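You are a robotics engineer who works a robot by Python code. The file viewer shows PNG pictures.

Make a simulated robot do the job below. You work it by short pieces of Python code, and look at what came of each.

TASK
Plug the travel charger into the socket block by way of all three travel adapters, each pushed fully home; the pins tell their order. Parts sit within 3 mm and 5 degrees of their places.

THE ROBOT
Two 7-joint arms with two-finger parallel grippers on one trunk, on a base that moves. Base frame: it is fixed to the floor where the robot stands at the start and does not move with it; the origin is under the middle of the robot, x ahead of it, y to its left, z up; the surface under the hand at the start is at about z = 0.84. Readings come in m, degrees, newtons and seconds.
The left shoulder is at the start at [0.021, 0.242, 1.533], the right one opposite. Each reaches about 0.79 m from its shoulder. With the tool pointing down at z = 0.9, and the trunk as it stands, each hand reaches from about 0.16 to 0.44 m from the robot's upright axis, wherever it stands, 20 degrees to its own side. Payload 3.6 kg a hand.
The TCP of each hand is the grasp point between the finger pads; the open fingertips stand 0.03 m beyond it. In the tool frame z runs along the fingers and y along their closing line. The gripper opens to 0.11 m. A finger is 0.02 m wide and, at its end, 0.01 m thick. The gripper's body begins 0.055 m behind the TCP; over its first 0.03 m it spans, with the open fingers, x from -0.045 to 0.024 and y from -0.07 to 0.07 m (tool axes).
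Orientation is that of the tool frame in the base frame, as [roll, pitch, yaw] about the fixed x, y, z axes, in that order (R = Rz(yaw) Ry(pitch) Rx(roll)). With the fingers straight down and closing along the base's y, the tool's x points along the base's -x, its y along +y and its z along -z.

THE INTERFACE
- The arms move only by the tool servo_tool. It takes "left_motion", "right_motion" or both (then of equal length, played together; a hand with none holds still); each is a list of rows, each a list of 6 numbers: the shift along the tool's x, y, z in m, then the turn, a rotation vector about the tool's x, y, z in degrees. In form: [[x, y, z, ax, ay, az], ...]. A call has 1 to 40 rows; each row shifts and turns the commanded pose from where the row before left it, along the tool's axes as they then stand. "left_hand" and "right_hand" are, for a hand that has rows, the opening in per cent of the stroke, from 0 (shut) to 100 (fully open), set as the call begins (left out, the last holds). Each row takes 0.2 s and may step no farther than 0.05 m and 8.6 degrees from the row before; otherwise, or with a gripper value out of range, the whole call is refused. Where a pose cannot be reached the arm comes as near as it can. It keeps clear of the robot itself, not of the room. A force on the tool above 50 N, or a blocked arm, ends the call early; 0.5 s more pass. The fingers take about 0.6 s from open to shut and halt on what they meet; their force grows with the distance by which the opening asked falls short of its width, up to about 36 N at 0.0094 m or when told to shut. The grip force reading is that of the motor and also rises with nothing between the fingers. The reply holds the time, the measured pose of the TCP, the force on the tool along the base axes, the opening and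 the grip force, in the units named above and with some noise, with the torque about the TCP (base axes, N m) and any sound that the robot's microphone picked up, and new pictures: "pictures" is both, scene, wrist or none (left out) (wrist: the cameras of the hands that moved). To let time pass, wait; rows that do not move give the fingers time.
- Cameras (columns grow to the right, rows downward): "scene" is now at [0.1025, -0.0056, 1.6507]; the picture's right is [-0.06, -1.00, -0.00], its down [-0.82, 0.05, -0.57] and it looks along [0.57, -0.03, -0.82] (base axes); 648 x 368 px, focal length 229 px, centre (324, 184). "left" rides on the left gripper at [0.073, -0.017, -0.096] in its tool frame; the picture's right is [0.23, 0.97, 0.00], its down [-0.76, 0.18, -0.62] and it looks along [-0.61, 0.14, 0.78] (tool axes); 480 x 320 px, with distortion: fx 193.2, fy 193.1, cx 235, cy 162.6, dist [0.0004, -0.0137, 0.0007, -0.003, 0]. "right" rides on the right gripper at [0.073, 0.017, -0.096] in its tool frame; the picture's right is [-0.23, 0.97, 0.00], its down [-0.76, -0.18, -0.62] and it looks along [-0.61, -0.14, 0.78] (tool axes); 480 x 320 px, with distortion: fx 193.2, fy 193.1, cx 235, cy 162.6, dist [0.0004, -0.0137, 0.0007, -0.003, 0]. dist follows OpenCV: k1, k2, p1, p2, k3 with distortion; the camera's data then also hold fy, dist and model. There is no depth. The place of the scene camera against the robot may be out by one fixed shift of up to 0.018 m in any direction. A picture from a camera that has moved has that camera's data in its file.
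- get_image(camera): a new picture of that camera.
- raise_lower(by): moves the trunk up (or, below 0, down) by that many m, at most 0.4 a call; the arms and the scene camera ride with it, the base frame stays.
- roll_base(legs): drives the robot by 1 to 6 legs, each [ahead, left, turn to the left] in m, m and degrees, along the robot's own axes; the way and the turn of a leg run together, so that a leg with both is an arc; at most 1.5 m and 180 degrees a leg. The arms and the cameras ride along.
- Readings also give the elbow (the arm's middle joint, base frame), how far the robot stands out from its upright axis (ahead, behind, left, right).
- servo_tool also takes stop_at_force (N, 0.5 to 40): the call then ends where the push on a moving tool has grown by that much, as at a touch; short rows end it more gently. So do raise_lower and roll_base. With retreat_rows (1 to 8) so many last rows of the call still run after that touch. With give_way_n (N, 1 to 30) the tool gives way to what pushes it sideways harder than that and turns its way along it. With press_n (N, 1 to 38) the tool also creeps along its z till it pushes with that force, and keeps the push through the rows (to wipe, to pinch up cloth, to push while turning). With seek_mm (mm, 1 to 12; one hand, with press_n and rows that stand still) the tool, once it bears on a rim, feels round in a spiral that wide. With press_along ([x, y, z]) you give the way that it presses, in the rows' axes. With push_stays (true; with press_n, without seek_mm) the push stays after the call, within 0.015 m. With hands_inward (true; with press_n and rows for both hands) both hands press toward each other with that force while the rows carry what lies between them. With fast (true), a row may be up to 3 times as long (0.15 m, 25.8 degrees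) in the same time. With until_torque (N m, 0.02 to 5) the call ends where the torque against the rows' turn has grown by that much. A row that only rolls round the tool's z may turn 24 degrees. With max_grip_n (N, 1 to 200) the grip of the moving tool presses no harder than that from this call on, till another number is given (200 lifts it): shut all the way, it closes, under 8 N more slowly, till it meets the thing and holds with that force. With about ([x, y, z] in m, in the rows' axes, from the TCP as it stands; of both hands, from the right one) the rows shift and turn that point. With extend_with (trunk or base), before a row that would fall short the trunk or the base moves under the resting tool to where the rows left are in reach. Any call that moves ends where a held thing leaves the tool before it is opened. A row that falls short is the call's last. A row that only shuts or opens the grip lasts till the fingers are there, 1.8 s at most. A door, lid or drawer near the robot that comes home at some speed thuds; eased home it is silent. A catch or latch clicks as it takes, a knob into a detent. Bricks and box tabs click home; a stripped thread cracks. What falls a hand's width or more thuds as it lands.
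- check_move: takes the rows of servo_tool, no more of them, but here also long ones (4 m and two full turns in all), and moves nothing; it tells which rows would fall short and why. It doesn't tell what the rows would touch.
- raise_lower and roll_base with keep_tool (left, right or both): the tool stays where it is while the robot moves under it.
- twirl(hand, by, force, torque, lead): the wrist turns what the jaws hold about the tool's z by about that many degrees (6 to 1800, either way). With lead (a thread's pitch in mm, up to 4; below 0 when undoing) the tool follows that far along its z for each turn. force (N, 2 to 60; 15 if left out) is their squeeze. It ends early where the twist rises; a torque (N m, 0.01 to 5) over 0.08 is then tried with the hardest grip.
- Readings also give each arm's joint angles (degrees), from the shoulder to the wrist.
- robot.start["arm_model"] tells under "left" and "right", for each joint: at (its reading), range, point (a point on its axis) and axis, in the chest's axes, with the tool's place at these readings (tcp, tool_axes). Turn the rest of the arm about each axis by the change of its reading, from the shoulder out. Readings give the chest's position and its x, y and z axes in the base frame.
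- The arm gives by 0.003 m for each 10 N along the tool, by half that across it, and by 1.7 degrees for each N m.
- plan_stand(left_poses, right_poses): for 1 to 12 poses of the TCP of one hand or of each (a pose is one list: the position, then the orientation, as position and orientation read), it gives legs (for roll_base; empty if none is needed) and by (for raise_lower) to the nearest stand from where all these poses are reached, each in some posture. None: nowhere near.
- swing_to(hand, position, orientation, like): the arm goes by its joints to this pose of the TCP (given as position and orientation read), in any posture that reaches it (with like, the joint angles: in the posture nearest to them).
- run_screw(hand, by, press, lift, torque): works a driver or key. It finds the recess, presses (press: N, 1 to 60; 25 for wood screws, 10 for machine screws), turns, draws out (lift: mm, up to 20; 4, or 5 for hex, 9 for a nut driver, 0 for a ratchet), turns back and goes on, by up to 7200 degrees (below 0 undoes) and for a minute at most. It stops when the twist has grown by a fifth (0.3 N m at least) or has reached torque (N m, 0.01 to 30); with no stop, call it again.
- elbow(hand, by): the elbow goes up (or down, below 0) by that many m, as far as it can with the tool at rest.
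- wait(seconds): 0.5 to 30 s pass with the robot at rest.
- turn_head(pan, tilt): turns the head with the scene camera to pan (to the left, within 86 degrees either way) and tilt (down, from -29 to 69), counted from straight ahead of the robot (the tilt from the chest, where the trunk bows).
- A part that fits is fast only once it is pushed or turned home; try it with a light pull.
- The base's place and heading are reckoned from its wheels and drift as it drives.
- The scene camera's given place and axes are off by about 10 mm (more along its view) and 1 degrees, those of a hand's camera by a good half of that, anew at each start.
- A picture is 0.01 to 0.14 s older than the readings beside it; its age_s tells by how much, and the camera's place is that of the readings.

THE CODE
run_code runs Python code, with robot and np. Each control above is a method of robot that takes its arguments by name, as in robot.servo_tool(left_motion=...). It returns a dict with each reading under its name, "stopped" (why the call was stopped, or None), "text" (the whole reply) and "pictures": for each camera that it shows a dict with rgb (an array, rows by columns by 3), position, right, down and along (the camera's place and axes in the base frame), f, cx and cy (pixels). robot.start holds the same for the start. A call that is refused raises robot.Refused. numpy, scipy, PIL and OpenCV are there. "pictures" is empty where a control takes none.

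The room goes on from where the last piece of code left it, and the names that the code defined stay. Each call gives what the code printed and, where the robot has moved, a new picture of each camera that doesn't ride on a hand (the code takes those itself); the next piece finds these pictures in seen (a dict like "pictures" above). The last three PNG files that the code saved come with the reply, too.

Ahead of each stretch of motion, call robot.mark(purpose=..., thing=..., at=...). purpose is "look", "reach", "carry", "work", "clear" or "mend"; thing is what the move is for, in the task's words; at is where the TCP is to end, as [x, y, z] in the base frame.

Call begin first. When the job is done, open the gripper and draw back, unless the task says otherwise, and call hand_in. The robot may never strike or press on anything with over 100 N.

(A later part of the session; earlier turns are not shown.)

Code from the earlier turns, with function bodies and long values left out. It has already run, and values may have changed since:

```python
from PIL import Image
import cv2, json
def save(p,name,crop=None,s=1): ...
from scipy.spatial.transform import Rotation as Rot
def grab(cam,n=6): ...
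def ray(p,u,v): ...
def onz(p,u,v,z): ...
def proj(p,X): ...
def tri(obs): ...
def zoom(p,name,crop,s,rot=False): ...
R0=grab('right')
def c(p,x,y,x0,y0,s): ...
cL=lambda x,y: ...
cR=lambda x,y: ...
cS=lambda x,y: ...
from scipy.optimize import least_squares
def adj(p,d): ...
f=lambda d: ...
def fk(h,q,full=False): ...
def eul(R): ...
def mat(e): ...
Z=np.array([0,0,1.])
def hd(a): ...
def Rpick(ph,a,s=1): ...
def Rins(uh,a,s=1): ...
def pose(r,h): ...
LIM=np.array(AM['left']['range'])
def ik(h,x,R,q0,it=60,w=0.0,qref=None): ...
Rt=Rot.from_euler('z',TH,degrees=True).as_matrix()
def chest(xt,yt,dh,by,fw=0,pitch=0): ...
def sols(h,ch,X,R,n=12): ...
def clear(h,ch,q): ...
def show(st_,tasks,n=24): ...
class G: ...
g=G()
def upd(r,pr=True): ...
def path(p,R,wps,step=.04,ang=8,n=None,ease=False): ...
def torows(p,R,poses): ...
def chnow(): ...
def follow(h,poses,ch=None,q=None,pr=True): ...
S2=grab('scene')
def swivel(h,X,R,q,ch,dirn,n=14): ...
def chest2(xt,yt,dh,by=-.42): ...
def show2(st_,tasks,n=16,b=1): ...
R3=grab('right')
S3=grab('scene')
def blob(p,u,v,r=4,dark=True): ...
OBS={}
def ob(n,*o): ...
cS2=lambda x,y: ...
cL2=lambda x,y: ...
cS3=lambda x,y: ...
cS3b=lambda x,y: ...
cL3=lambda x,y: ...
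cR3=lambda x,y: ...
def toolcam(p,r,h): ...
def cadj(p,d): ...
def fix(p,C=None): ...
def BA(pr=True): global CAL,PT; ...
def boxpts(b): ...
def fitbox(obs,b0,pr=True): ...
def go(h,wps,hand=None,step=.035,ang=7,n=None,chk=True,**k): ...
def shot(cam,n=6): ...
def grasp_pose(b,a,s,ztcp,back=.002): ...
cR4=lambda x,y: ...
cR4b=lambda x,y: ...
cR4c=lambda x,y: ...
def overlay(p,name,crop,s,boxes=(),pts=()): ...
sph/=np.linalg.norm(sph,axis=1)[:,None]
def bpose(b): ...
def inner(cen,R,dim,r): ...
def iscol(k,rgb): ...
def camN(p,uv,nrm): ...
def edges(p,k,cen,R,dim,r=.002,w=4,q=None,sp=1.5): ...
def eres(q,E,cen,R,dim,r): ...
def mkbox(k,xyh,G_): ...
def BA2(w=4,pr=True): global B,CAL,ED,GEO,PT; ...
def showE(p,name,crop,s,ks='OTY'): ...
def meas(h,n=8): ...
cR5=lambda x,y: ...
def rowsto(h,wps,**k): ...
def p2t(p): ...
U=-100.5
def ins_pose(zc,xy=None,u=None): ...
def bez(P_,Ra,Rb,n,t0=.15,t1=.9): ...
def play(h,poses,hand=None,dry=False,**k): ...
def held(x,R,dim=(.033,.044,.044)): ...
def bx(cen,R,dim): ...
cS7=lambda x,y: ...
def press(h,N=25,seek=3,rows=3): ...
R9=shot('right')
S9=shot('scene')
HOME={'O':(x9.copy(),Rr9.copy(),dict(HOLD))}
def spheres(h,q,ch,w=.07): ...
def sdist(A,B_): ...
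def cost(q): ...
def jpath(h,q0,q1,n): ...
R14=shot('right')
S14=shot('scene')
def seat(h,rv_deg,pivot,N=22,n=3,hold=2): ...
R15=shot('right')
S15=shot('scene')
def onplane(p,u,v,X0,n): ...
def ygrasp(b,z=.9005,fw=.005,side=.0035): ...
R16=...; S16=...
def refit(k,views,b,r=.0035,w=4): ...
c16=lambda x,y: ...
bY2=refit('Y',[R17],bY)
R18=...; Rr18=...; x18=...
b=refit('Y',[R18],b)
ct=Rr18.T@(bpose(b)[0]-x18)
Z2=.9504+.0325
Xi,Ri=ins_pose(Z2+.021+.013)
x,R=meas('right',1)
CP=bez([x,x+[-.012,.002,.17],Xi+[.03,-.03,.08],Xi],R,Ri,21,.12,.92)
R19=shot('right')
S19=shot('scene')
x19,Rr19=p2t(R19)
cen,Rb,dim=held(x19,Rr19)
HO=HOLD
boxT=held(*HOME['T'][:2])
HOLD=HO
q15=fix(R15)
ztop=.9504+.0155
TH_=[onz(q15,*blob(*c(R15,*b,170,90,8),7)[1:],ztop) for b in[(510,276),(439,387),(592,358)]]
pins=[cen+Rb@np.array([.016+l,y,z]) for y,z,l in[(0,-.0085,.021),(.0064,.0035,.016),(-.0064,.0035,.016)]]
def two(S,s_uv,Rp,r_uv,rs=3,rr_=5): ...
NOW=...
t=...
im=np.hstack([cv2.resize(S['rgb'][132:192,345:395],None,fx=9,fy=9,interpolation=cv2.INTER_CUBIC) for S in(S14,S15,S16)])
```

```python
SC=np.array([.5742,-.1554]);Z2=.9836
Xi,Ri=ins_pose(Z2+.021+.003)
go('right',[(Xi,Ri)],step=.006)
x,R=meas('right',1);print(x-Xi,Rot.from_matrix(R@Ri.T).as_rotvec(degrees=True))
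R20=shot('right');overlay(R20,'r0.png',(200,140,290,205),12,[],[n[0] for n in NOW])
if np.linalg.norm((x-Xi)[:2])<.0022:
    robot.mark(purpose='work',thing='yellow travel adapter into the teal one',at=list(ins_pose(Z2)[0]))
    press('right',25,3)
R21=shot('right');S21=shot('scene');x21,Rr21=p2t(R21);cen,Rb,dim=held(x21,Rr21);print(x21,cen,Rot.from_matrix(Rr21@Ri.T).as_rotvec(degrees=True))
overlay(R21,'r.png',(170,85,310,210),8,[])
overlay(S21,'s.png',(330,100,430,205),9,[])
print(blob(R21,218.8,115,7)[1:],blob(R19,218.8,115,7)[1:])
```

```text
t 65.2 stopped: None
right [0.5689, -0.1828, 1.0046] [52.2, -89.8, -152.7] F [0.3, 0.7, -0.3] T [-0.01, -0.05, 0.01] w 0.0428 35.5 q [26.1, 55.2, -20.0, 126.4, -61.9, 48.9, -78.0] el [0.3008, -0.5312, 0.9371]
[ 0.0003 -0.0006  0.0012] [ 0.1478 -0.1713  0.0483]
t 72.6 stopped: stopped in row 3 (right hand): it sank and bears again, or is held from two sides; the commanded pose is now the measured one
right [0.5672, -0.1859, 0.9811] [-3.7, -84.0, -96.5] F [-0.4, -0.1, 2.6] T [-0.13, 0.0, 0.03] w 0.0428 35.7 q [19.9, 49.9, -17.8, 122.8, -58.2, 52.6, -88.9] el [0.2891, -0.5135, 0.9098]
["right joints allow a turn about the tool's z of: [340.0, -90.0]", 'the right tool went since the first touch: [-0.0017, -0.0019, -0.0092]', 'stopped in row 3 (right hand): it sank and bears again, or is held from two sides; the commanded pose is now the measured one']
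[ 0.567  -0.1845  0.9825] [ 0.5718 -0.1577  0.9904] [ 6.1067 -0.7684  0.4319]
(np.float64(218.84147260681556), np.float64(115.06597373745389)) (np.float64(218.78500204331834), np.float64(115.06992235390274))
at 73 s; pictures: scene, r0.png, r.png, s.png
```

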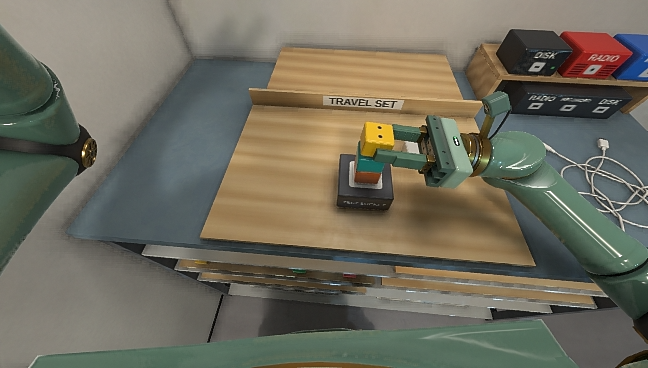

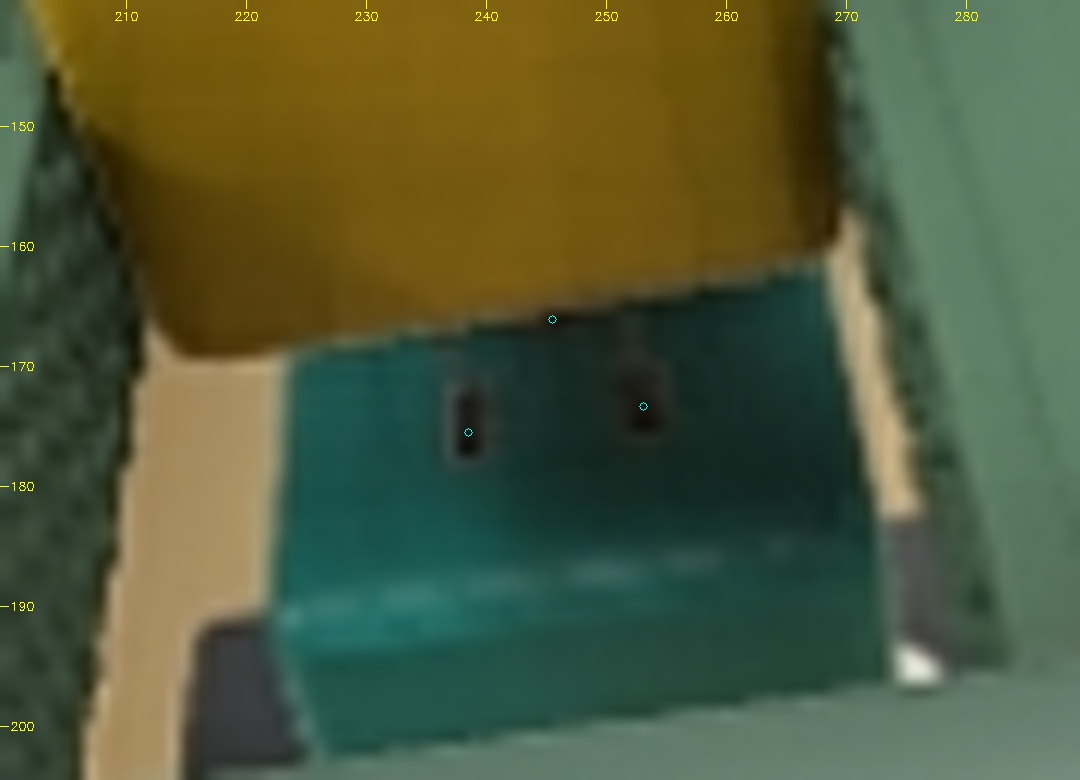

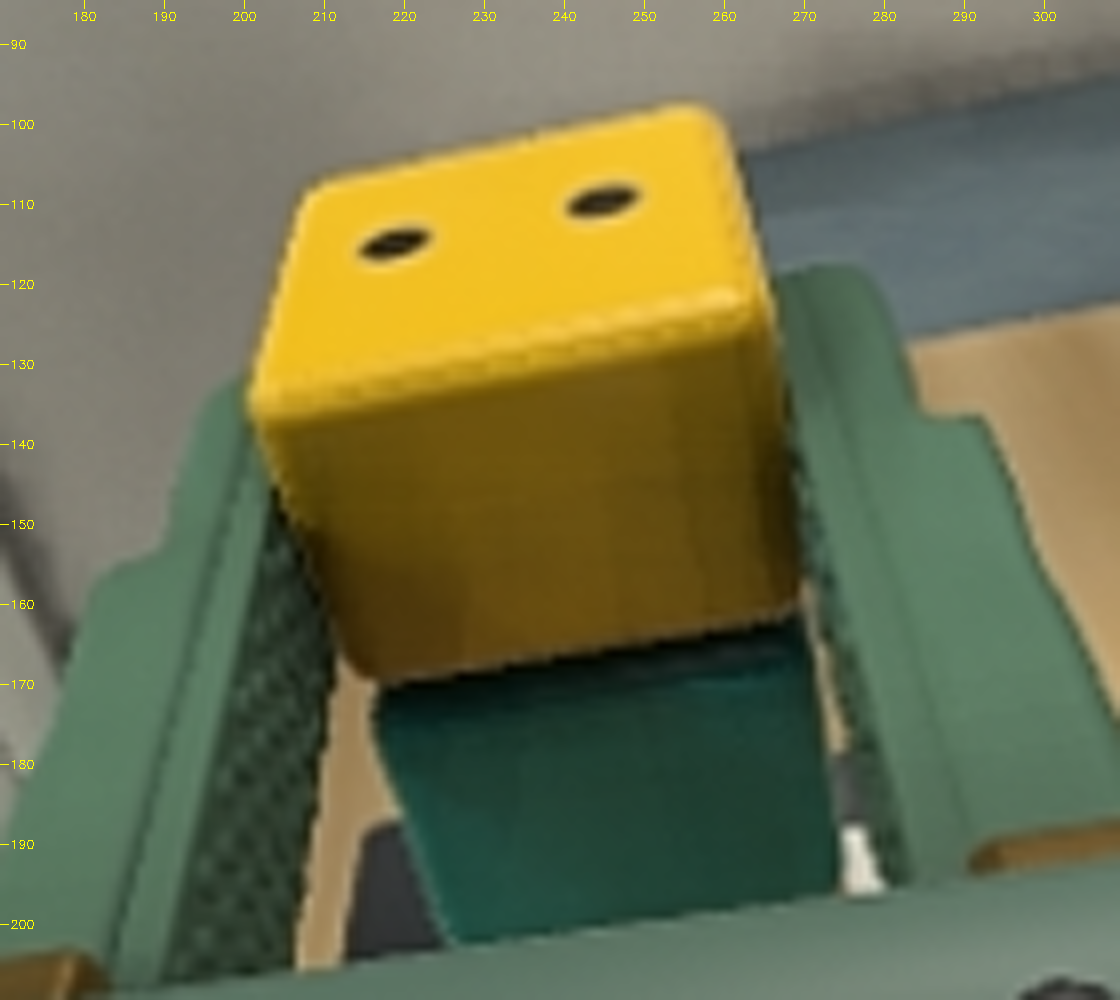

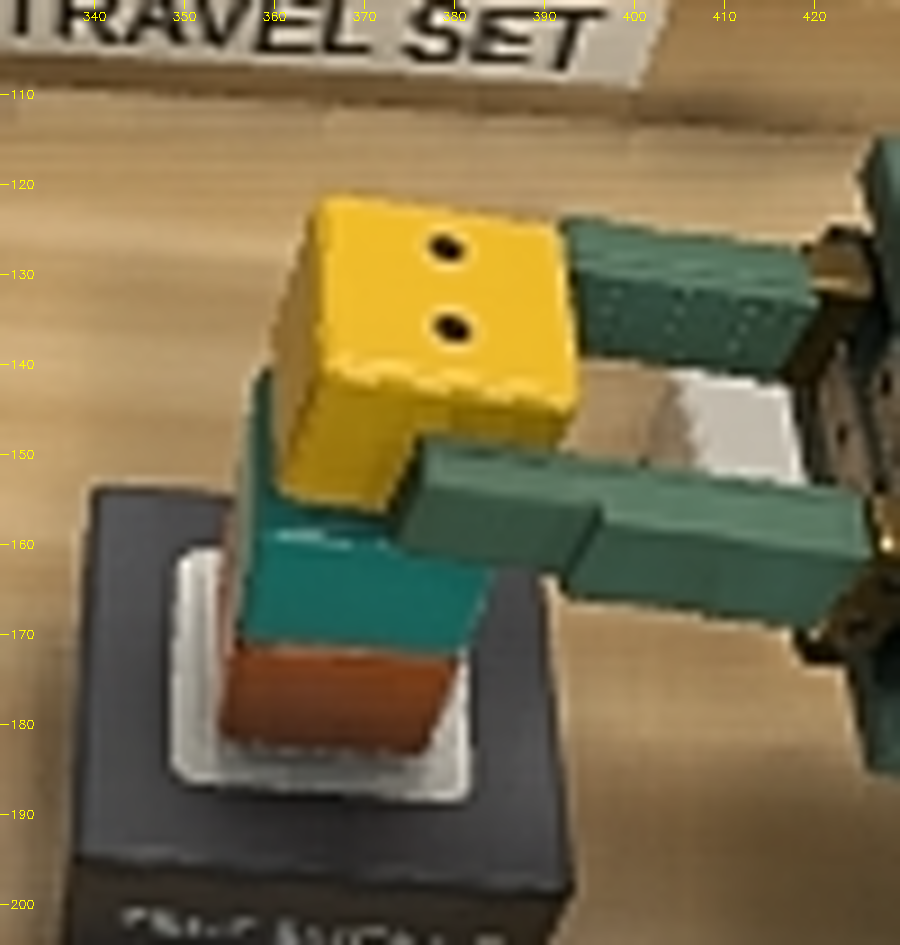

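```python
robot.mark(purpose='mend',thing='yellow travel adapter, leaning and 7 mm short',at=list(ins_pose(Z2)[0]))
SC=np.array([.5737,-.1554])
Xl,Rl_=ins_pose(.9895)
go('right',[(Xl,Rl_)],n=4,stop_at_force=12)
x,R=meas('right',1);cen,Rb,dim=held(x,R);print(cen,Rot.from_matrix(R@Ri.T).as_rotvec(degrees=True))
if not g.r['stopped']:
    robot.mark(purpose='work',thing='yellow travel adapter into the teal one',at=list(ins_pose(Z2)[0]))
    seat('right',[-1.5,0,0],cen-[0,0,.02],24,3,5)
R22=shot('right');S22=shot('scene');x22,Rr22=p2t(R22);cen,Rb,dim=held(x22,Rr22);print(x22,cen,Rot.from_matrix(Rr22@Ri.T).as_rotvec(degrees=True))
overlay(R22,'r.png',(170,85,310,210),8,[])
overlay(S22,'s.png',(330,100,430,205),9,[])
print(blob(R22,218.8,115,7)[1:])
```

```text
t 73.7 stopped: None
right [0.5682, -0.1819, 0.9846] [-54.9, -89.5, -45.4] F [-3.4, 1.2, 3.1] T [0.12, 0.13, 0.17] w 0.0428 35.8 q [24.0, 53.9, -20.8, 124.7, -61.8, 50.1, -81.7] el [0.299, -0.5292, 0.9264]
[ 0.5724 -0.1545  0.9898] [0.4831 0.4716 0.3624]
t 75.5 stopped: None
right [0.5683, -0.1816, 0.98] [-133.3, -89.9, 33.0] F [-3.8, 1.0, 23.5] T [0.6, 0.08, 0.13] w 0.0428 35.9 q [23.7, 53.8, -21.1, 124.3, -62.1, 50.2, -82.6] el [0.2975, -0.5299, 0.9268]
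["right joints allow a turn about the tool's z of: [330.0, -90.0]", 'heard: snap']
[ 0.5677 -0.1814  0.9802] [ 0.5727 -0.154   0.9851] [0.1302 0.0588 0.1638]
(np.float64(218.86414180336894), np.float64(115.04150611031598))
at 76 s; pictures: scene, r.png, s.png
```

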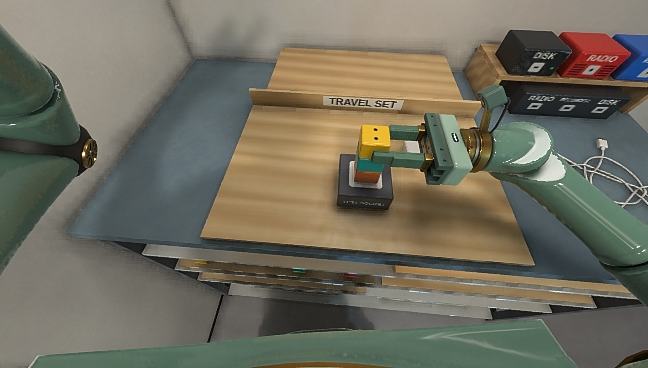

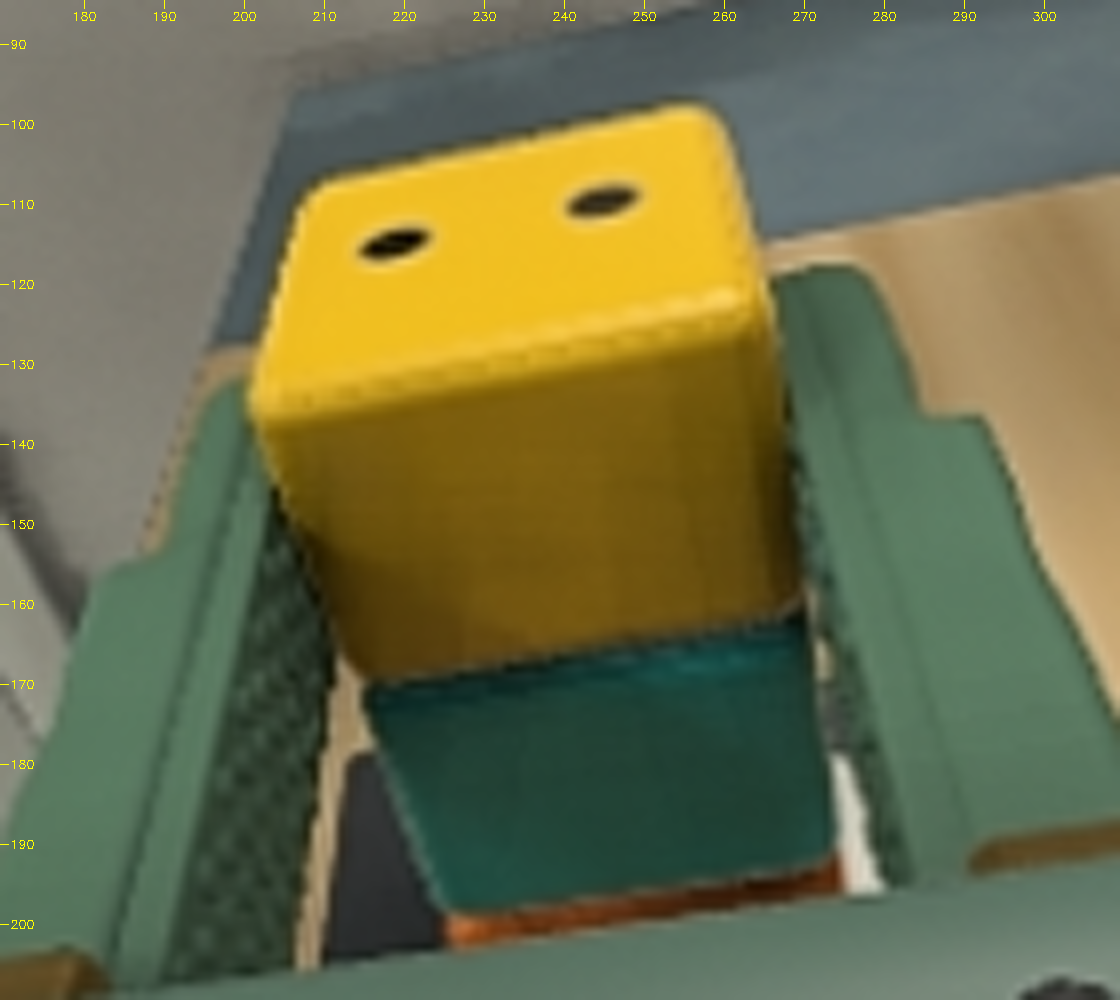

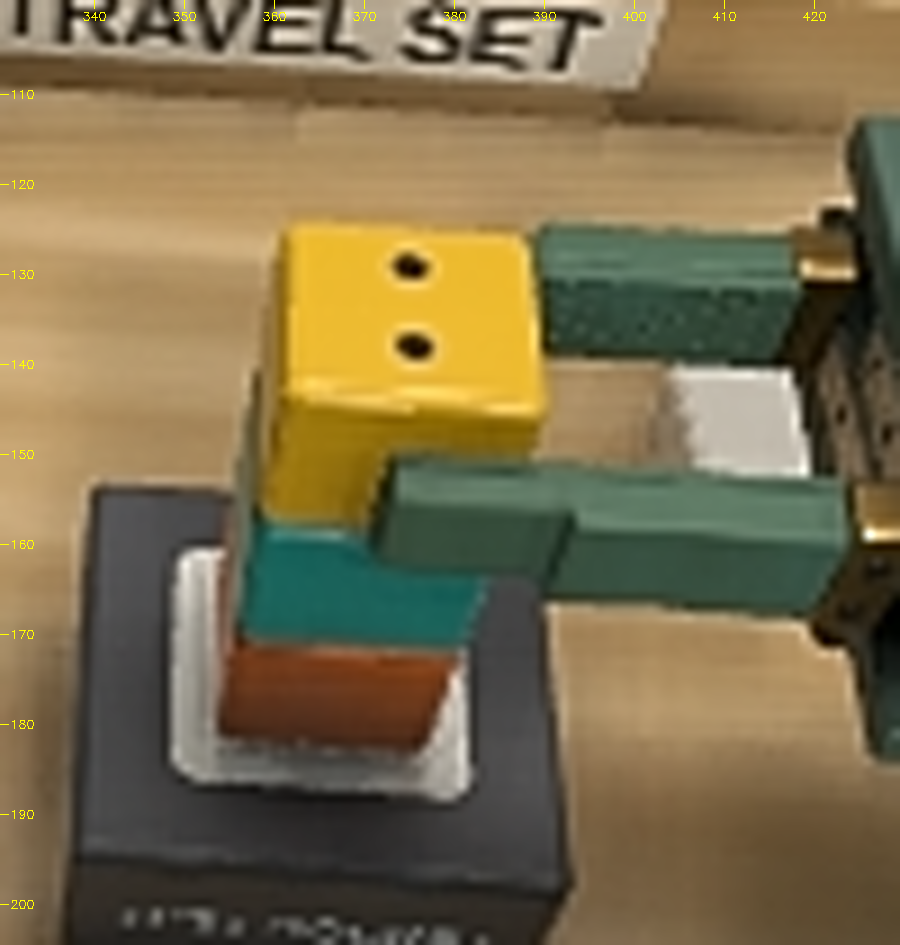

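```python
HOME['Y']=(x22.copy(),Rr22.copy(),dict(HOLD))
YH=[two(S22,a,R22,b,4,7) for a,b in[((375.6,138),(218.8,115)),((375,129.2),(244.7,109.6))]];print(YH)
bC=np.array([.6465,-.286,.851,-5.8,.044,.041,.028])
def cgrasp(b,a,s,tip=.0045,back=.001):
    R=Rpick(b[3],a,s);ar=np.radians(a);return grasp_pose(b,a,s,b[2]+tip+.03*np.cos(ar)+.01*np.sin(ar),back)
x,R=meas('right',1)
for a,s in[(10,1),(20,1),(30,1),(25,-1)]:
    Xg,Rg=cgrasp(bC,a,s);Xp=Xg-.055*Rg[:,2];print('---',a,s,Xg,np.degrees(np.linalg.norm(Rot.from_matrix(Rg@R.T).as_rotvec())))
    RP=bez([x,x-.09*R[:,2]+[0,0,.02],Xp+[0,-.01,.07],Xp],R,Rg,18,.2,1)
    q=follow('right',RP+[(Xg,Rg)])
    HOLD=dict(c=Rg.T@(bpose(bC)[0]-Xg),a=a,s=s);Xi,Ri=ins_pose(1.001+.022+.032)
    CP=bez([Xg,Xg+[0,0,.16],Xi+[0,-.03,.06],Xi],Rg,Ri,18,.15,.9);print(np.degrees(np.linalg.norm(Rot.from_matrix(Rg@Ri.T).as_rotvec())))
    follow('right',CP+[ins_pose(1.023)],q=q)
```

```text
[(array([ 0.5628, -0.1523,  1.0015]), array([-0.2, -0.5, -0.6,  1. ])), (array([ 0.5816, -0.1559,  1.0015]), array([-0.1, -0.6, -0.7,  1.2]))]
--- 10 1 [ 0.6417 -0.2855  0.8868] 111.4832362935294
0 [ 23.  54. -20. 124. -61.  51. -84.] 0.0001 [ 0.38 -0.47  0.93] [0.1  0.72]
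3 [ 19.  58. -15. 124. -58.  52. -84.] 0.0 [ 0.37 -0.48  0.94] [0.11 0.72]
6 [ 16.  75. -12. 132. -60.  36. -57.] 0.0001 [ 0.36 -0.52  1.03] [0.19 0.72]
9 [ 38.  82. -25. 135. -96.  45.  -5.] 0.0 [ 0.38 -0.53  1.07] [0.23 0.72]
12 [  62.   67.  -39.  131. -128.   88.   13.] 0.0001 [ 0.45 -0.49  1.04] [0.19 0.72]
15 [  78.   56.  -56.  123. -145.  116.   18.] 0.0 [ 0.5  -0.45  1.04] [0.2  0.69]
18 [  76.   51.  -64.  116. -153.  119.   22.] 0.0 [ 0.52 -0.42  1.03] [0.18 0.66]
122.74964458899534
0 [  77.   51.  -64.  116. -152.  120.   22.] 0.0001 [ 0.52 -0.42  1.03] [0.18 0.66]
3 [  80.   50.  -60.  114. -145.  125.   23.] 0.0 [ 0.53 -0.42  1.04] [0.19 0.67]
6 [  77.   49.  -46.  106. -131.  130.   33.] 0.0 [ 0.52 -0.42  1.03] [0.19 0.71]
9 [  66.   44.  -24.  105. -118.  130.   58.] 0.0001 [ 0.52 -0.41  0.99] [0.15 0.72]
12 [  51.   31.   -1.  115. -115.  123.   94.] 0.0 [ 0.5  -0.36  0.92] [0.07 0.72]
15 [  39.   16.    9.  129. -121.  114.  118.] 0.0 [ 0.46 -0.3   0.86] [0.01 0.72]
18 [  30.   14.    8.  130. -122.  111.  113.] 0.0 [ 0.42 -0.29  0.83] [0.03 0.72]
--- 20 1 [ 0.6375 -0.2851  0.8871] 105.98642052566223
0 [ 23.  54. -20. 124. -61.  51. -84.] 0.0001 [ 0.38 -0.47  0.93] [0.1  0.72]
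3 [ 19.  58. -15. 125. -58.  52. -84.] 0.0 [ 0.37 -0.48  0.94] [0.11 0.72]
6 [ 12.  75.  -9. 133. -59.  34. -59.] 0.0 [ 0.36 -0.52  1.03] [0.18 0.72]
9 [ 21.  85. -12. 138. -98.  35.  -1.] 0.0 [ 0.37 -0.53  1.08] [0.24 0.72]
12 [  49.   69.  -29.  137. -134.   81.   18.] 0.0001 [ 0.42 -0.5   1.03] [0.18 0.72]
15 [  68.   58.  -49.  133. -154.  113.   23.] 0.0 [ 0.48 -0.46  1.03] [0.18 0.69]
18 [  70.   53.  -61.  124. -162.  116.   27.] 0.0002 [ 0.5  -0.43  1.01] [0.16 0.66]
122.74964458899534
0 [  71.   53.  -60.  124. -161.  117.   26.] 0.0001 [ 0.51 -0.43  1.02] [0.17 0.66]
3 [  75.   52.  -56.  122. -154.  123.   27.] 0.0 [ 0.51 -0.43  1.03] [0.18 0.67]
6 [  74.   50.  -42.  114. -140.  130.   38.] 0.0 [ 0.52 -0.42  1.03] [0.18 0.7 ]
9 [  67.   44.  -23.  110. -129.  135.   60.] 0.0 [ 0.52 -0.4   1.  ] [0.15 0.72]
12 [  56.   30.   -3.  117. -128.  134.   91.] 0.0 [ 0.52 -0.35  0.94] [0.09 0.72]
15 [  46.   15.    8.  129. -134.  130.  115.] 0.0 [ 0.49 -0.29  0.88] [0.03 0.72]
18 [  37.   13.    7.  131. -136.  126.  111.] 0.0 [ 0.45 -0.28  0.85] [0.   0.72]
--- 30 1 [ 0.6332 -0.2846  0.8865] 100.96519168847243
0 [ 23.  54. -20. 124. -61.  51. -84.] 0.0001 [ 0.38 -0.47  0.93] [0.1  0.72]
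3 [ 19.  58. -15. 125. -58.  52. -84.] 0.0 [ 0.37 -0.48  0.94] [0.11 0.72]
6 [  8.  74.  -7. 133. -58.  32. -61.] 0.0001 [ 0.35 -0.52  1.02] [0.18 0.72]
9 [  1. 109.  -8. 141. -54.  -2. -25.] 0.0 [ 0.38 -0.52  1.2 ] [0.22 0.72]
11 [ -7. 135.  -6. 142. -32. -22. -13.] 0.0068 [ 0.42 -0.43  1.31] [0.24 0.72]
12 [ -9. 145.  -4. 142. -19. -26. -11.] 0.0112 [ 0.43 -0.39  1.34] [0.25 0.72]
13 [-12. 145.   2. 142.  10. -27. -32.] 0.0105 [ 0.44 -0.39  1.33] [0.25 0.72]
14 [-15. 145.   9. 142.  34. -32. -47.] 0.0038 [ 0.46 -0.38  1.33] [0.25 0.71]
15 [-18. 145.  14. 141.  52. -39. -54.] 0.0002 [ 0.47 -0.38  1.32] [0.25 0.7 ]
18 [-37. 145.  26. 131.  65. -52. -55.] 0.0002 [ 0.53 -0.36  1.26] [0.2  0.66]
122.74964458899534
0 [-35. 145.  26. 131.  67. -52. -56.] 0.0002 [ 0.52 -0.37  1.27] [0.21 0.66]
3 [-26. 145.  25. 130.  84. -45. -67.] 0.0001 [ 0.5  -0.37  1.3 ] [0.26 0.67]
6 [-19. 140.  27. 122. 128. -47. -86.] 0.0001 [ 0.47 -0.4   1.31] [0.31 0.69]
9 [-17. 132.  31. 116. 159. -57. -81.] 0.0 [ 0.45 -0.43  1.29] [0.31 0.72]
12 [-27. 118.  49. 119. 162. -60. -54.] 0.0002 [ 0.45 -0.47  1.23] [0.31 0.72]
15 [-30. 114.  50. 128. 161. -41. -43.] 0.0 [ 0.44 -0.49  1.21] [0.31 0.72]
18 [-38. 115.  48. 131. 156. -32. -49.] 0.0 [ 0.45 -0.48  1.19] [0.28 0.72]
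--- 25 -1 [ 0.6353 -0.2849  0.8869] 137.29955521173346
0 [ 23.  54. -20. 124. -61.  51. -84.] 0.0001 [ 0.38 -0.47  0.93] [0.1  0.72]
3 [ 21.  57. -16. 123. -59.  56. -88.] 0.0 [ 0.38 -0.48  0.94] [0.11 0.72]
6 [ 37.  64. -22. 119. -70.  74. -99.] 0.0 [ 0.41 -0.49  0.99] [0.15 0.72]
9 [  59.   64.  -35.  115.  -91.   95. -116.] 0.0 [ 0.45 -0.48  1.03] [0.18 0.72]
12 [  75.   62.  -50.  118. -117.  107. -133.] 0.0 [ 0.48 -0.47  1.05] [0.2  0.72]
15 [  83.   60.  -64.  128. -141.  111. -140.] 0.0 [ 0.5  -0.46  1.06] [0.22 0.69]
18 [  79.   57.  -74.  128. -159.  105. -141.] 0.0001 [ 0.5  -0.45  1.04] [0.2  0.66]
122.74964458899534
0 [  81.   57.  -74.  128. -158.  106. -142.] 0.0001 [ 0.5  -0.45  1.05] [0.2  0.66]
3 [  84.   57.  -69.  126. -149.  111. -141.] 0.0 [ 0.51 -0.45  1.06] [0.21 0.67]
6 [  84.   56.  -56.  118. -131.  116. -131.] 0.0 [ 0.51 -0.44  1.06] [0.22 0.7 ]
9 [  77.   54.  -40.  113. -115.  117. -109.] 0.0 [ 0.51 -0.44  1.05] [0.2  0.72]
12 [  65.   49.  -21.  118. -105.  108.  -76.] 0.0 [ 0.5  -0.43  1.  ] [0.15 0.72]
15 [  51.   41.  -10.  128. -106.   97.  -47.] 0.0 [ 0.48 -0.41  0.94] [0.1  0.72]
18 [  42.   40.  -10.  131. -109.   92.  -50.] 0.0 [ 0.46 -0.41  0.91] [0.07 0.72]
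at 76 s; pictures: none, as the robot has not moved
```

```python
def ss(t,a,b):
    w=np.clip((t-a)/(b-a),0,1);return .6*w+.4*(3*w*w-2*w**3)
def bez2(P_,A,B_,n,ty,tp,s=-1,Rs=None):
    base=bez(P_,np.eye(3),np.eye(3),n);out=[]
    for i,(p,_) in enumerate(base):
        t=(i+1)/n;out.append((p,Rpick(A[0]+(B_[0]-A[0])*ss(t,*ty),A[1]+(B_[1]-A[1])*ss(t,*tp),s)))
    return out
def score(poses,q):
    ch=chnow();m=[1,999]
    for p,R in poses:
        q,e=ik('right',ch[1].T@(p-ch[0]),ch[1].T@R,q)
        m=[min(m[0],clear('right',ch,q)[0]),min(m[1],np.min(np.minimum(q-LIM[:,0],LIM[:,1]-q)),abs(q[5]))]
    return q,np.round(m,3),np.round(Rt.T@(ch[1]@fk('right',q,True)[2][3]+ch[0]),2)
q0=np.array(g.r['right_joint angles'])
for a in(12,18):
  Xg,Rg=cgrasp(bC,a,-1);Xp=Xg-.055*Rg[:,2]
  HOLD=dict(c=Rg.T@(bpose(bC)[0]-Xg),a=a,s=-1);Xi,Ri=ins_pose(1.001+.022+.032)
  for ty,tp in[((.25,1),(.15,1)),((.4,1),(.15,.85)),((.2,.8),(.3,1))]:
    RP=bez2([x,x-.08*R[:,2]+[0,0,.02],Xp+[0,-.01,.07],Xp],(U,-90),(bC[3],a),24,ty,tp)
    q1,m,el=score(RP+[(Xg,Rg)],q0);print(a,ty,tp,q1.round(),m,el)
    for ty2,tp2 in[((.1,.9),(.15,.9)),((.05,.7),(.25,.95)),((.3,.95),(.12,.75))]:
        CP=bez2([Xg,Xg+[0,0,.16],Xi+[0,-.03,.06],Xi],(bC[3],a),(U,a-90),24,ty2,tp2)
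        q2,m,el=score(CP+[ins_pose(1.023)],q1);print('     ',ty2,tp2,q2.round(),m,el)
```

```text
12 (0.25, 1) (0.15, 1) [  89.   54.  -81.  118. -142.  106. -147.] [ 0.096 18.81 ] [ 0.52 -0.43  1.07]
      (0.1, 0.9) (0.15, 0.9) [ 32.  45. -10. 130. -93.  71. -55.] [ 0.07  13.585] [ 0.42 -0.43  0.91]
      (0.05, 0.7) (0.25, 0.95) [  30.   29.   -0.  130. -108.   91.  -59.] [ 0.028 13.583] [ 0.42 -0.37  0.86]
      (0.3, 0.95) (0.12, 0.75) [ 42.  62. -28. 130. -73.  50. -58.] [0.139 4.384] [ 0.43 -0.48  0.98]
12 (0.4, 1) (0.15, 0.85) [  93.   54.  -86.  118. -140.  102. -144.] [ 0.096 17.85 ] [ 0.52 -0.43  1.08]
      (0.1, 0.9) (0.15, 0.9) [ 39.  58. -23. 130. -77.  54. -57.] [ 0.124 13.586] [ 0.42 -0.47  0.97]
      (0.05, 0.7) (0.25, 0.95) [ 31.  42.  -8. 130. -96.  75. -56.] [ 0.059 13.584] [ 0.42 -0.42  0.9 ]
      (0.3, 0.95) (0.12, 0.75) [ 55.  69. -46. 130. -59.  40. -65.] [0.183 5.878] [ 0.43 -0.5   1.03]
12 (0.2, 0.8) (0.3, 1) [  86.   53.  -77.  118. -144.  108. -148.] [0.096 2.   ] [ 0.52 -0.43  1.06]
      (0.1, 0.9) (0.15, 0.9) [  31.   35.   -4.  130. -103.   84.  -57.] [ 0.042 13.583] [ 0.42 -0.39  0.88]
      (0.05, 0.7) (0.25, 0.95) [  31.   22.    4.  130. -116.  102.  -62.] [ 0.012 13.582] [ 0.42 -0.33  0.85]
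      (0.3, 0.95) (0.12, 0.75) [ 34.  51. -15. 130. -87.  64. -55.] [0.09  3.144] [ 0.42 -0.45  0.93]
18 (0.25, 1) (0.15, 1) [  88.   56.  -82.  122. -148.  103. -142.] [ 0.096 16.39 ] [ 0.51 -0.44  1.07]
      (0.1, 0.9) (0.15, 0.9) [ 37.  45. -11. 130. -99.  78. -51.] [ 0.072 13.488] [ 0.44 -0.43  0.92]
      (0.05, 0.7) (0.25, 0.95) [  35.   28.   -1.  130. -116.  101.  -57.] [ 0.023 13.045] [ 0.44 -0.36  0.87]
      (0.3, 0.95) (0.12, 0.75) [ 47.  61. -29. 130. -81.  56. -51.] [0.145 9.691] [ 0.44 -0.48  0.99]
18 (0.4, 1) (0.15, 0.85) [  93.   56.  -88.  122. -145.   99. -139.] [ 0.096 17.116] [ 0.52 -0.44  1.08]
      (0.1, 0.9) (0.15, 0.9) [ 45.  59. -26. 130. -83.  59. -51.] [ 0.135 13.49 ] [ 0.44 -0.47  0.98]
      (0.05, 0.7) (0.25, 0.95) [  36.   41.   -9.  130. -103.   83.  -52.] [ 0.059 13.488] [ 0.44 -0.41  0.9 ]
      (0.3, 0.95) (0.12, 0.75) [ 62.  69. -49. 130. -68.  45. -56.] [ 0.195 11.526] [ 0.44 -0.49  1.04]
18 (0.2, 0.8) (0.3, 1) [  83.   55.  -75.  122. -151.  107. -145.] [0.096 5.473] [ 0.51 -0.44  1.05]
      (0.1, 0.9) (0.15, 0.9) [  35.   28.   -1.  130. -116.  101.  -58.] [ 0.023 13.391] [ 0.44 -0.36  0.87]
      (0.05, 0.7) (0.25, 0.95) [  35.   16.    6.  130. -130.  119.  -66.] [0.009 8.393] [ 0.44 -0.3   0.85]
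      (0.3, 0.95) (0.12, 0.75) [  36.   41.   -9.  130. -102.   82.  -52.] [0.06  7.239] [ 0.44 -0.41  0.91]
at 76 s; pictures: none, as the robot has not moved
```

```python
def hand_pts(x,R,w):
    P_=[[a,b,c_] for a in np.linspace(-.047,.026,4) for b in np.linspace(-.075,.075,9) for c_ in np.linspace(-.135,-.055,5)]
    P_+=[[a,s*(w/2+t),c_] for a in(-.01,.01) for s in(-1,1) for t in(0,.015) for c_ in np.linspace(-.055,.03,7)]
    P_+=list(np.array([.078,.017,-.102])+.03*sph[:40])
    return x+np.array(P_)@R.T
def boxdist(P_,cen,hdg,half):
    d=np.abs((P_-cen)@Rot.from_euler('z',hdg,degrees=True).as_matrix())-half
    return np.linalg.norm(np.clip(d,0,None),axis=1).min()
def room(poses,w):
    return np.array([[boxdist(hand_pts(p,R,w),[.573,-.155,.95],-10.5,[.022,.023,.052]),boxdist(hand_pts(p,R,w),[.5713,-.1542,.874],-10.5,[.05,.05,.025])] for p,R in poses]).T.round(3)
a=18;Xg,Rg=cgrasp(bC,a,-1);Xp=Xg-.055*Rg[:,2]
x,R=meas('right',1)
RP=[(x,R)]*2+bez2([x,x-.09*R[:,2]+[0,0,.02],Xp+[0,-.02,.08],Xp],(U,-90),(bC[3],a),26,(.4,1),(.15,.85))
print(room(RP+[(Xg,Rg)],.062));print(score(RP+[(Xg,Rg)],q0))
xc,Rc=x-[0,0,.006],Rot.from_rotvec([-1.4,0,0],degrees=True).as_matrix()@R
rr=torows(xc,Rc,RP);mx=np.linalg.norm(np.array(rr)[:,3:],axis=1).max();print(mx)
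t=robot.check_move(right_motion=rr+torows(*RP[-1],path(*RP[-1],[(Xg,Rg)])))['text'];print(t)
```

```text
[[0.008 0.008 0.009 0.009 0.009 0.008 0.007 0.007 0.011 0.017 0.024 0.032 0.042 0.053 0.06  0.067 0.074 0.08  0.078 0.064 0.051 0.039 0.033 0.031 0.025 0.021
  0.021 0.023 0.023]
 [0.047 0.047 0.05  0.054 0.058 0.064 0.074 0.074 0.073 0.072 0.072 0.073 0.074 0.077 0.08  0.083 0.082 0.081 0.078 0.074 0.069 0.063 0.057 0.052 0.045 0.039
  0.034 0.03  0.031]]
(array([  92.3247,   55.936 ,  -86.5757,  122.4213, -145.1999,   99.569 , -139.16  ]), array([ 0.094, 17.116]), array([ 0.52, -0.44,  1.08]))
9.689389316998325
every row is in reach
at 76 s; pictures: scene
```

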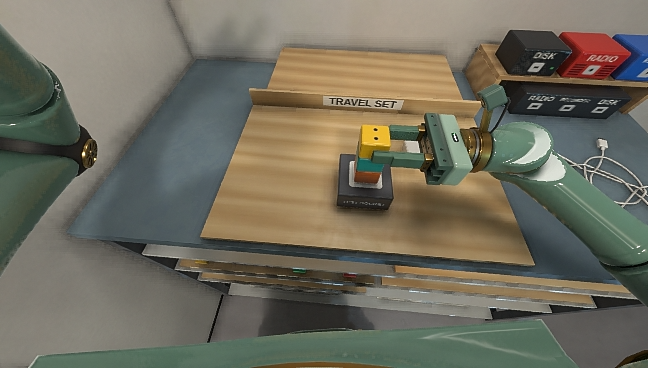

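```python
RP=[(x,R)]*2+bez2([x,x-.09*R[:,2]+[0,0,.02],Xp+[0,-.02,.08],Xp],(U,-90),(bC[3],a),31,(.38,1),(.13,.85))
rr=torows(xc,Rc,RP);mx=np.linalg.norm(np.array(rr)[:,3:],axis=1).max();print(mx,room(RP,.062)[0].min(),score(RP,q0))
t=robot.check_move(right_motion=rr)['text'];print(t)
if 'every row' in t and mx<8.55:
    robot.mark(purpose='reach',thing='travel charger',at=list(Xg))
    upd(robot.servo_tool(right_motion=rr,right_hand=56),'right')
    R23=shot('right',10);S23=shot('scene');x,R=p2t(R23);print(x-Xp,Rot.from_matrix(R@Rg.T).as_rotvec(degrees=True))
    overlay(R23,'r.png',(170,70,320,200),8,[boxpts(bC)]);zoom(S23,'s.png',(325,105,445,215),9);save(R23,'r2.png',s=2.5)
```

```text
7.912415433987462 0.007 (array([  99.1623,   57.4884,  -84.2454,  126.9151, -140.9201,  106.7708, -141.018 ]), array([ 0.094, 16.96 ]), array([ 0.51, -0.45,  1.1 ]))
every row is in reach
t 82.5 stopped: None
right [0.6239, -0.2851, 0.9383] [179.9, 18.1, 173.9] F [1.1, 0.4, -0.1] T [0.02, 0.02, -0.01] w 0.0619 0.1 q [100.7, 57.6, -85.9, 126.9, -140.2, 105.7, -140.0] el [0.4279, -0.5314, 1.1051]
[ 0.0017 -0.0019 -0.0017] [ 0.0799 -0.059  -0.2374]
at 83 s; pictures: scene, r.png, s.png, r2.png
```

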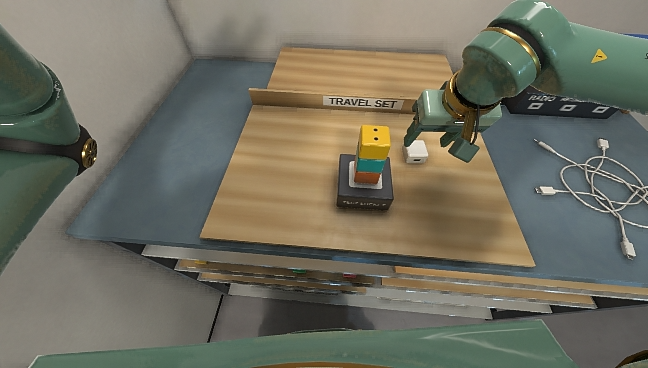

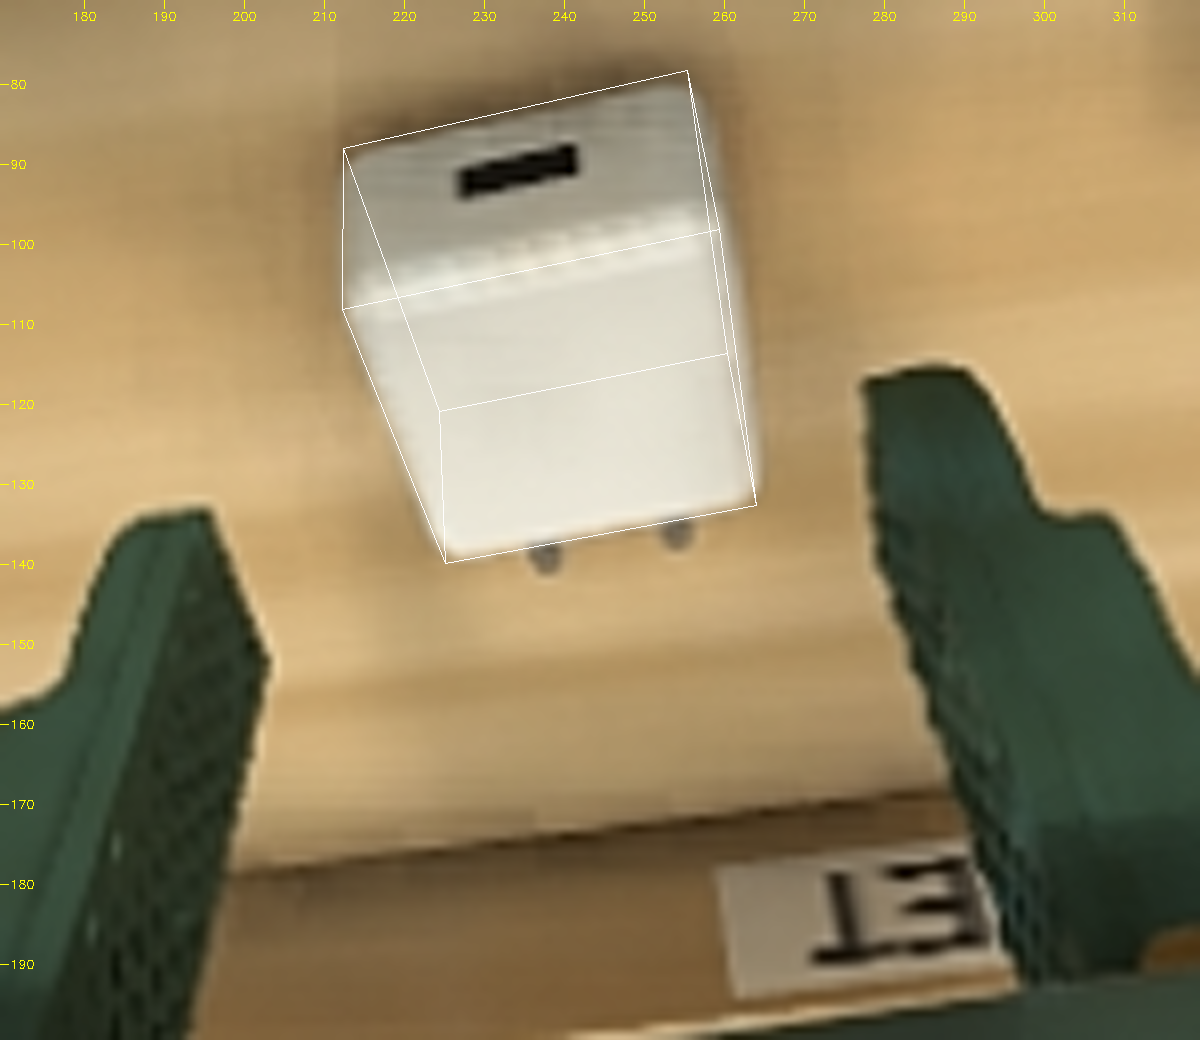

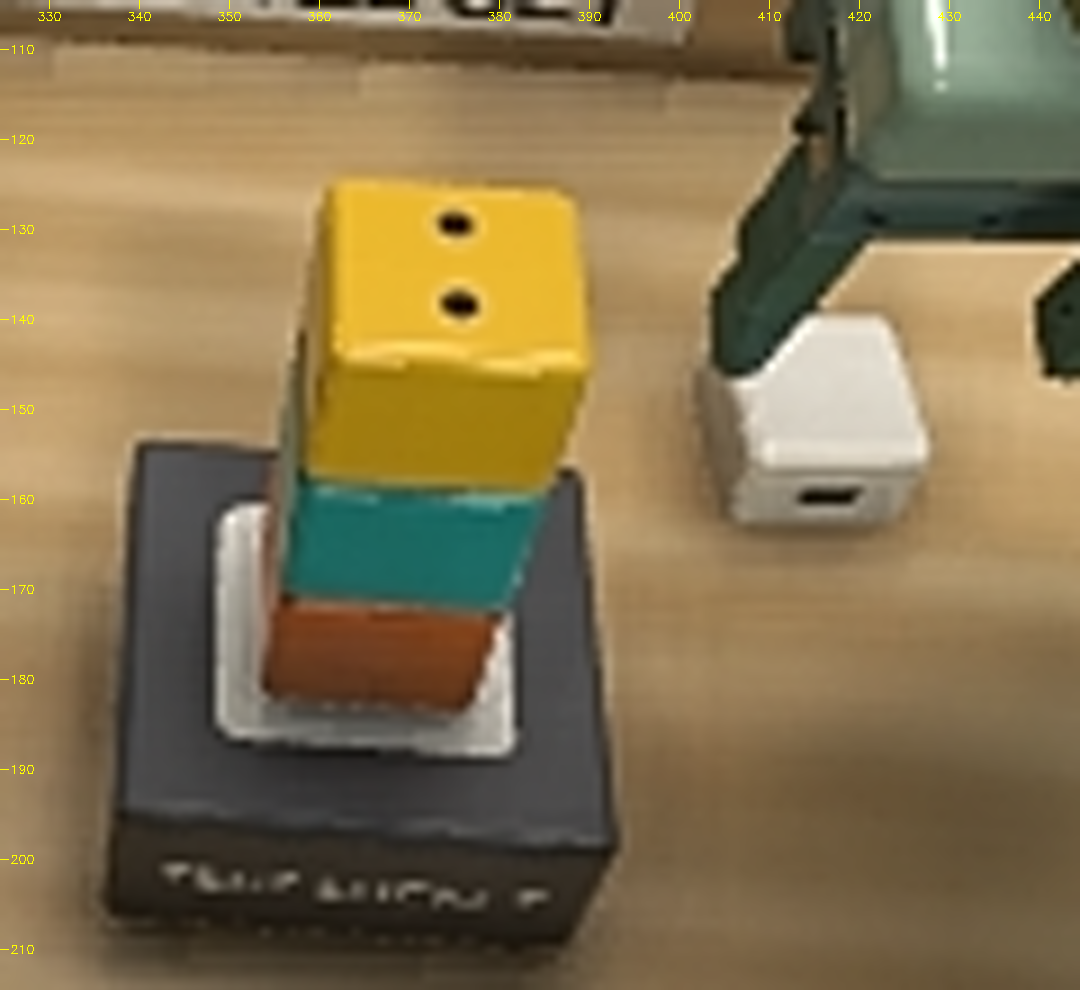

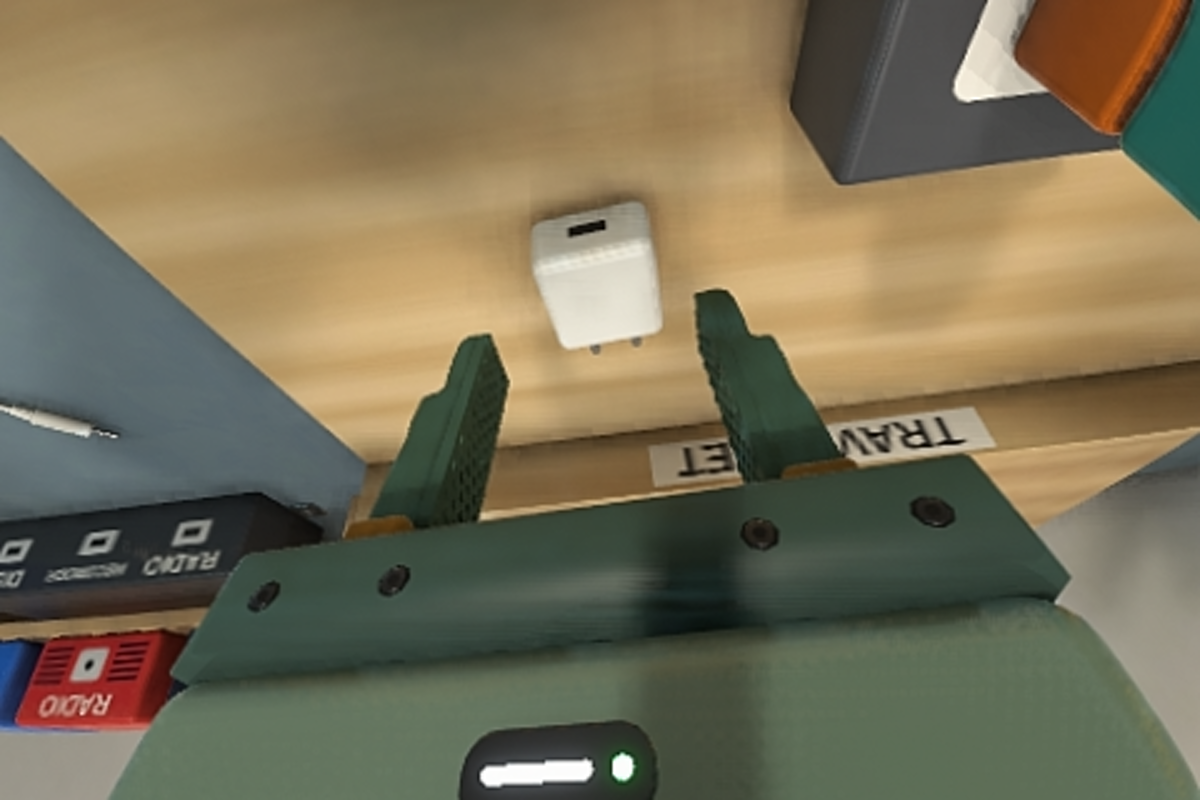

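```python
b=np.array([.6465,-.2857,.851,-5.8,.046,.043,.026])
for it in range(2):
    ED_=[(fix(p),edges(p,'C',*bpose(b),r=.004,w=3)) for p in(R23,R3,R0,S3,S2)];ED_=[e for e in ED_ if len(e[1])]
    def f(x):
        bb=np.r_[x[0],x[1],.851,x[2]*100,x[3],x[4],.026]
        return np.concatenate([eres(q,E,*bpose(bb),.004) for q,E in ED_])
    s=least_squares(f,[b[0],b[1],b[3]/100,b[4],b[5]],loss='soft_l1',f_scale=.5,x_scale=.01);b=np.r_[s.x[0],s.x[1],.851,s.x[2]*100,s.x[3],s.x[4],.026]
print(b,s.fun.std());bC=b
X,e=tri([(fix(p),u,v) for p,u,v in OBS['usb']+[c(R23,517,171,170,70,8)]]);cC,RC,dC=bpose(bC);print('usb',X,RC.T@(X-cC),np.round(np.ravel(e),1))
q=fix(R23)
for u in[(548,574),(678,550)]:
    X=onz(q,*c(R23,*u,170,70,8)[1:],.864+.001);print(X,RC.T@(X-cC))
pp=[cC+RC@np.array([x_,y,0]) for y in(-.0095,.0095) for x_ in(bC[4]/2,bC[4]/2+.019)]
overlay(R23,'r.png',(195,70,285,155),10,[boxpts(bC)],pp);overlay(R3,'r2.png',(135,0,215,65),10,[boxpts(bC)],pp);overlay(R16,'r3.png',(140,135,200,200),10,[boxpts(bC)],pp)
```

```text
[ 0.6483 -0.2857  0.851  -4.6951  0.049   0.0428  0.026 ] 0.6713209044691213
usb [ 0.6241 -0.2836  0.864 ] [-0.0243  0.0002  0.    ] [-0.1  0.3 -0.   0.1  0.1  0.4  0.   0.  -0.2 -0.1  0.2  0.6]
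[ 0.69   -0.3008  0.865 ] [ 0.0428 -0.0116  0.001 ]
[ 0.692  -0.2815  0.865 ] [0.0432 0.0078 0.001 ]
at 83 s; pictures: r.png, r2.png, r3.png
```

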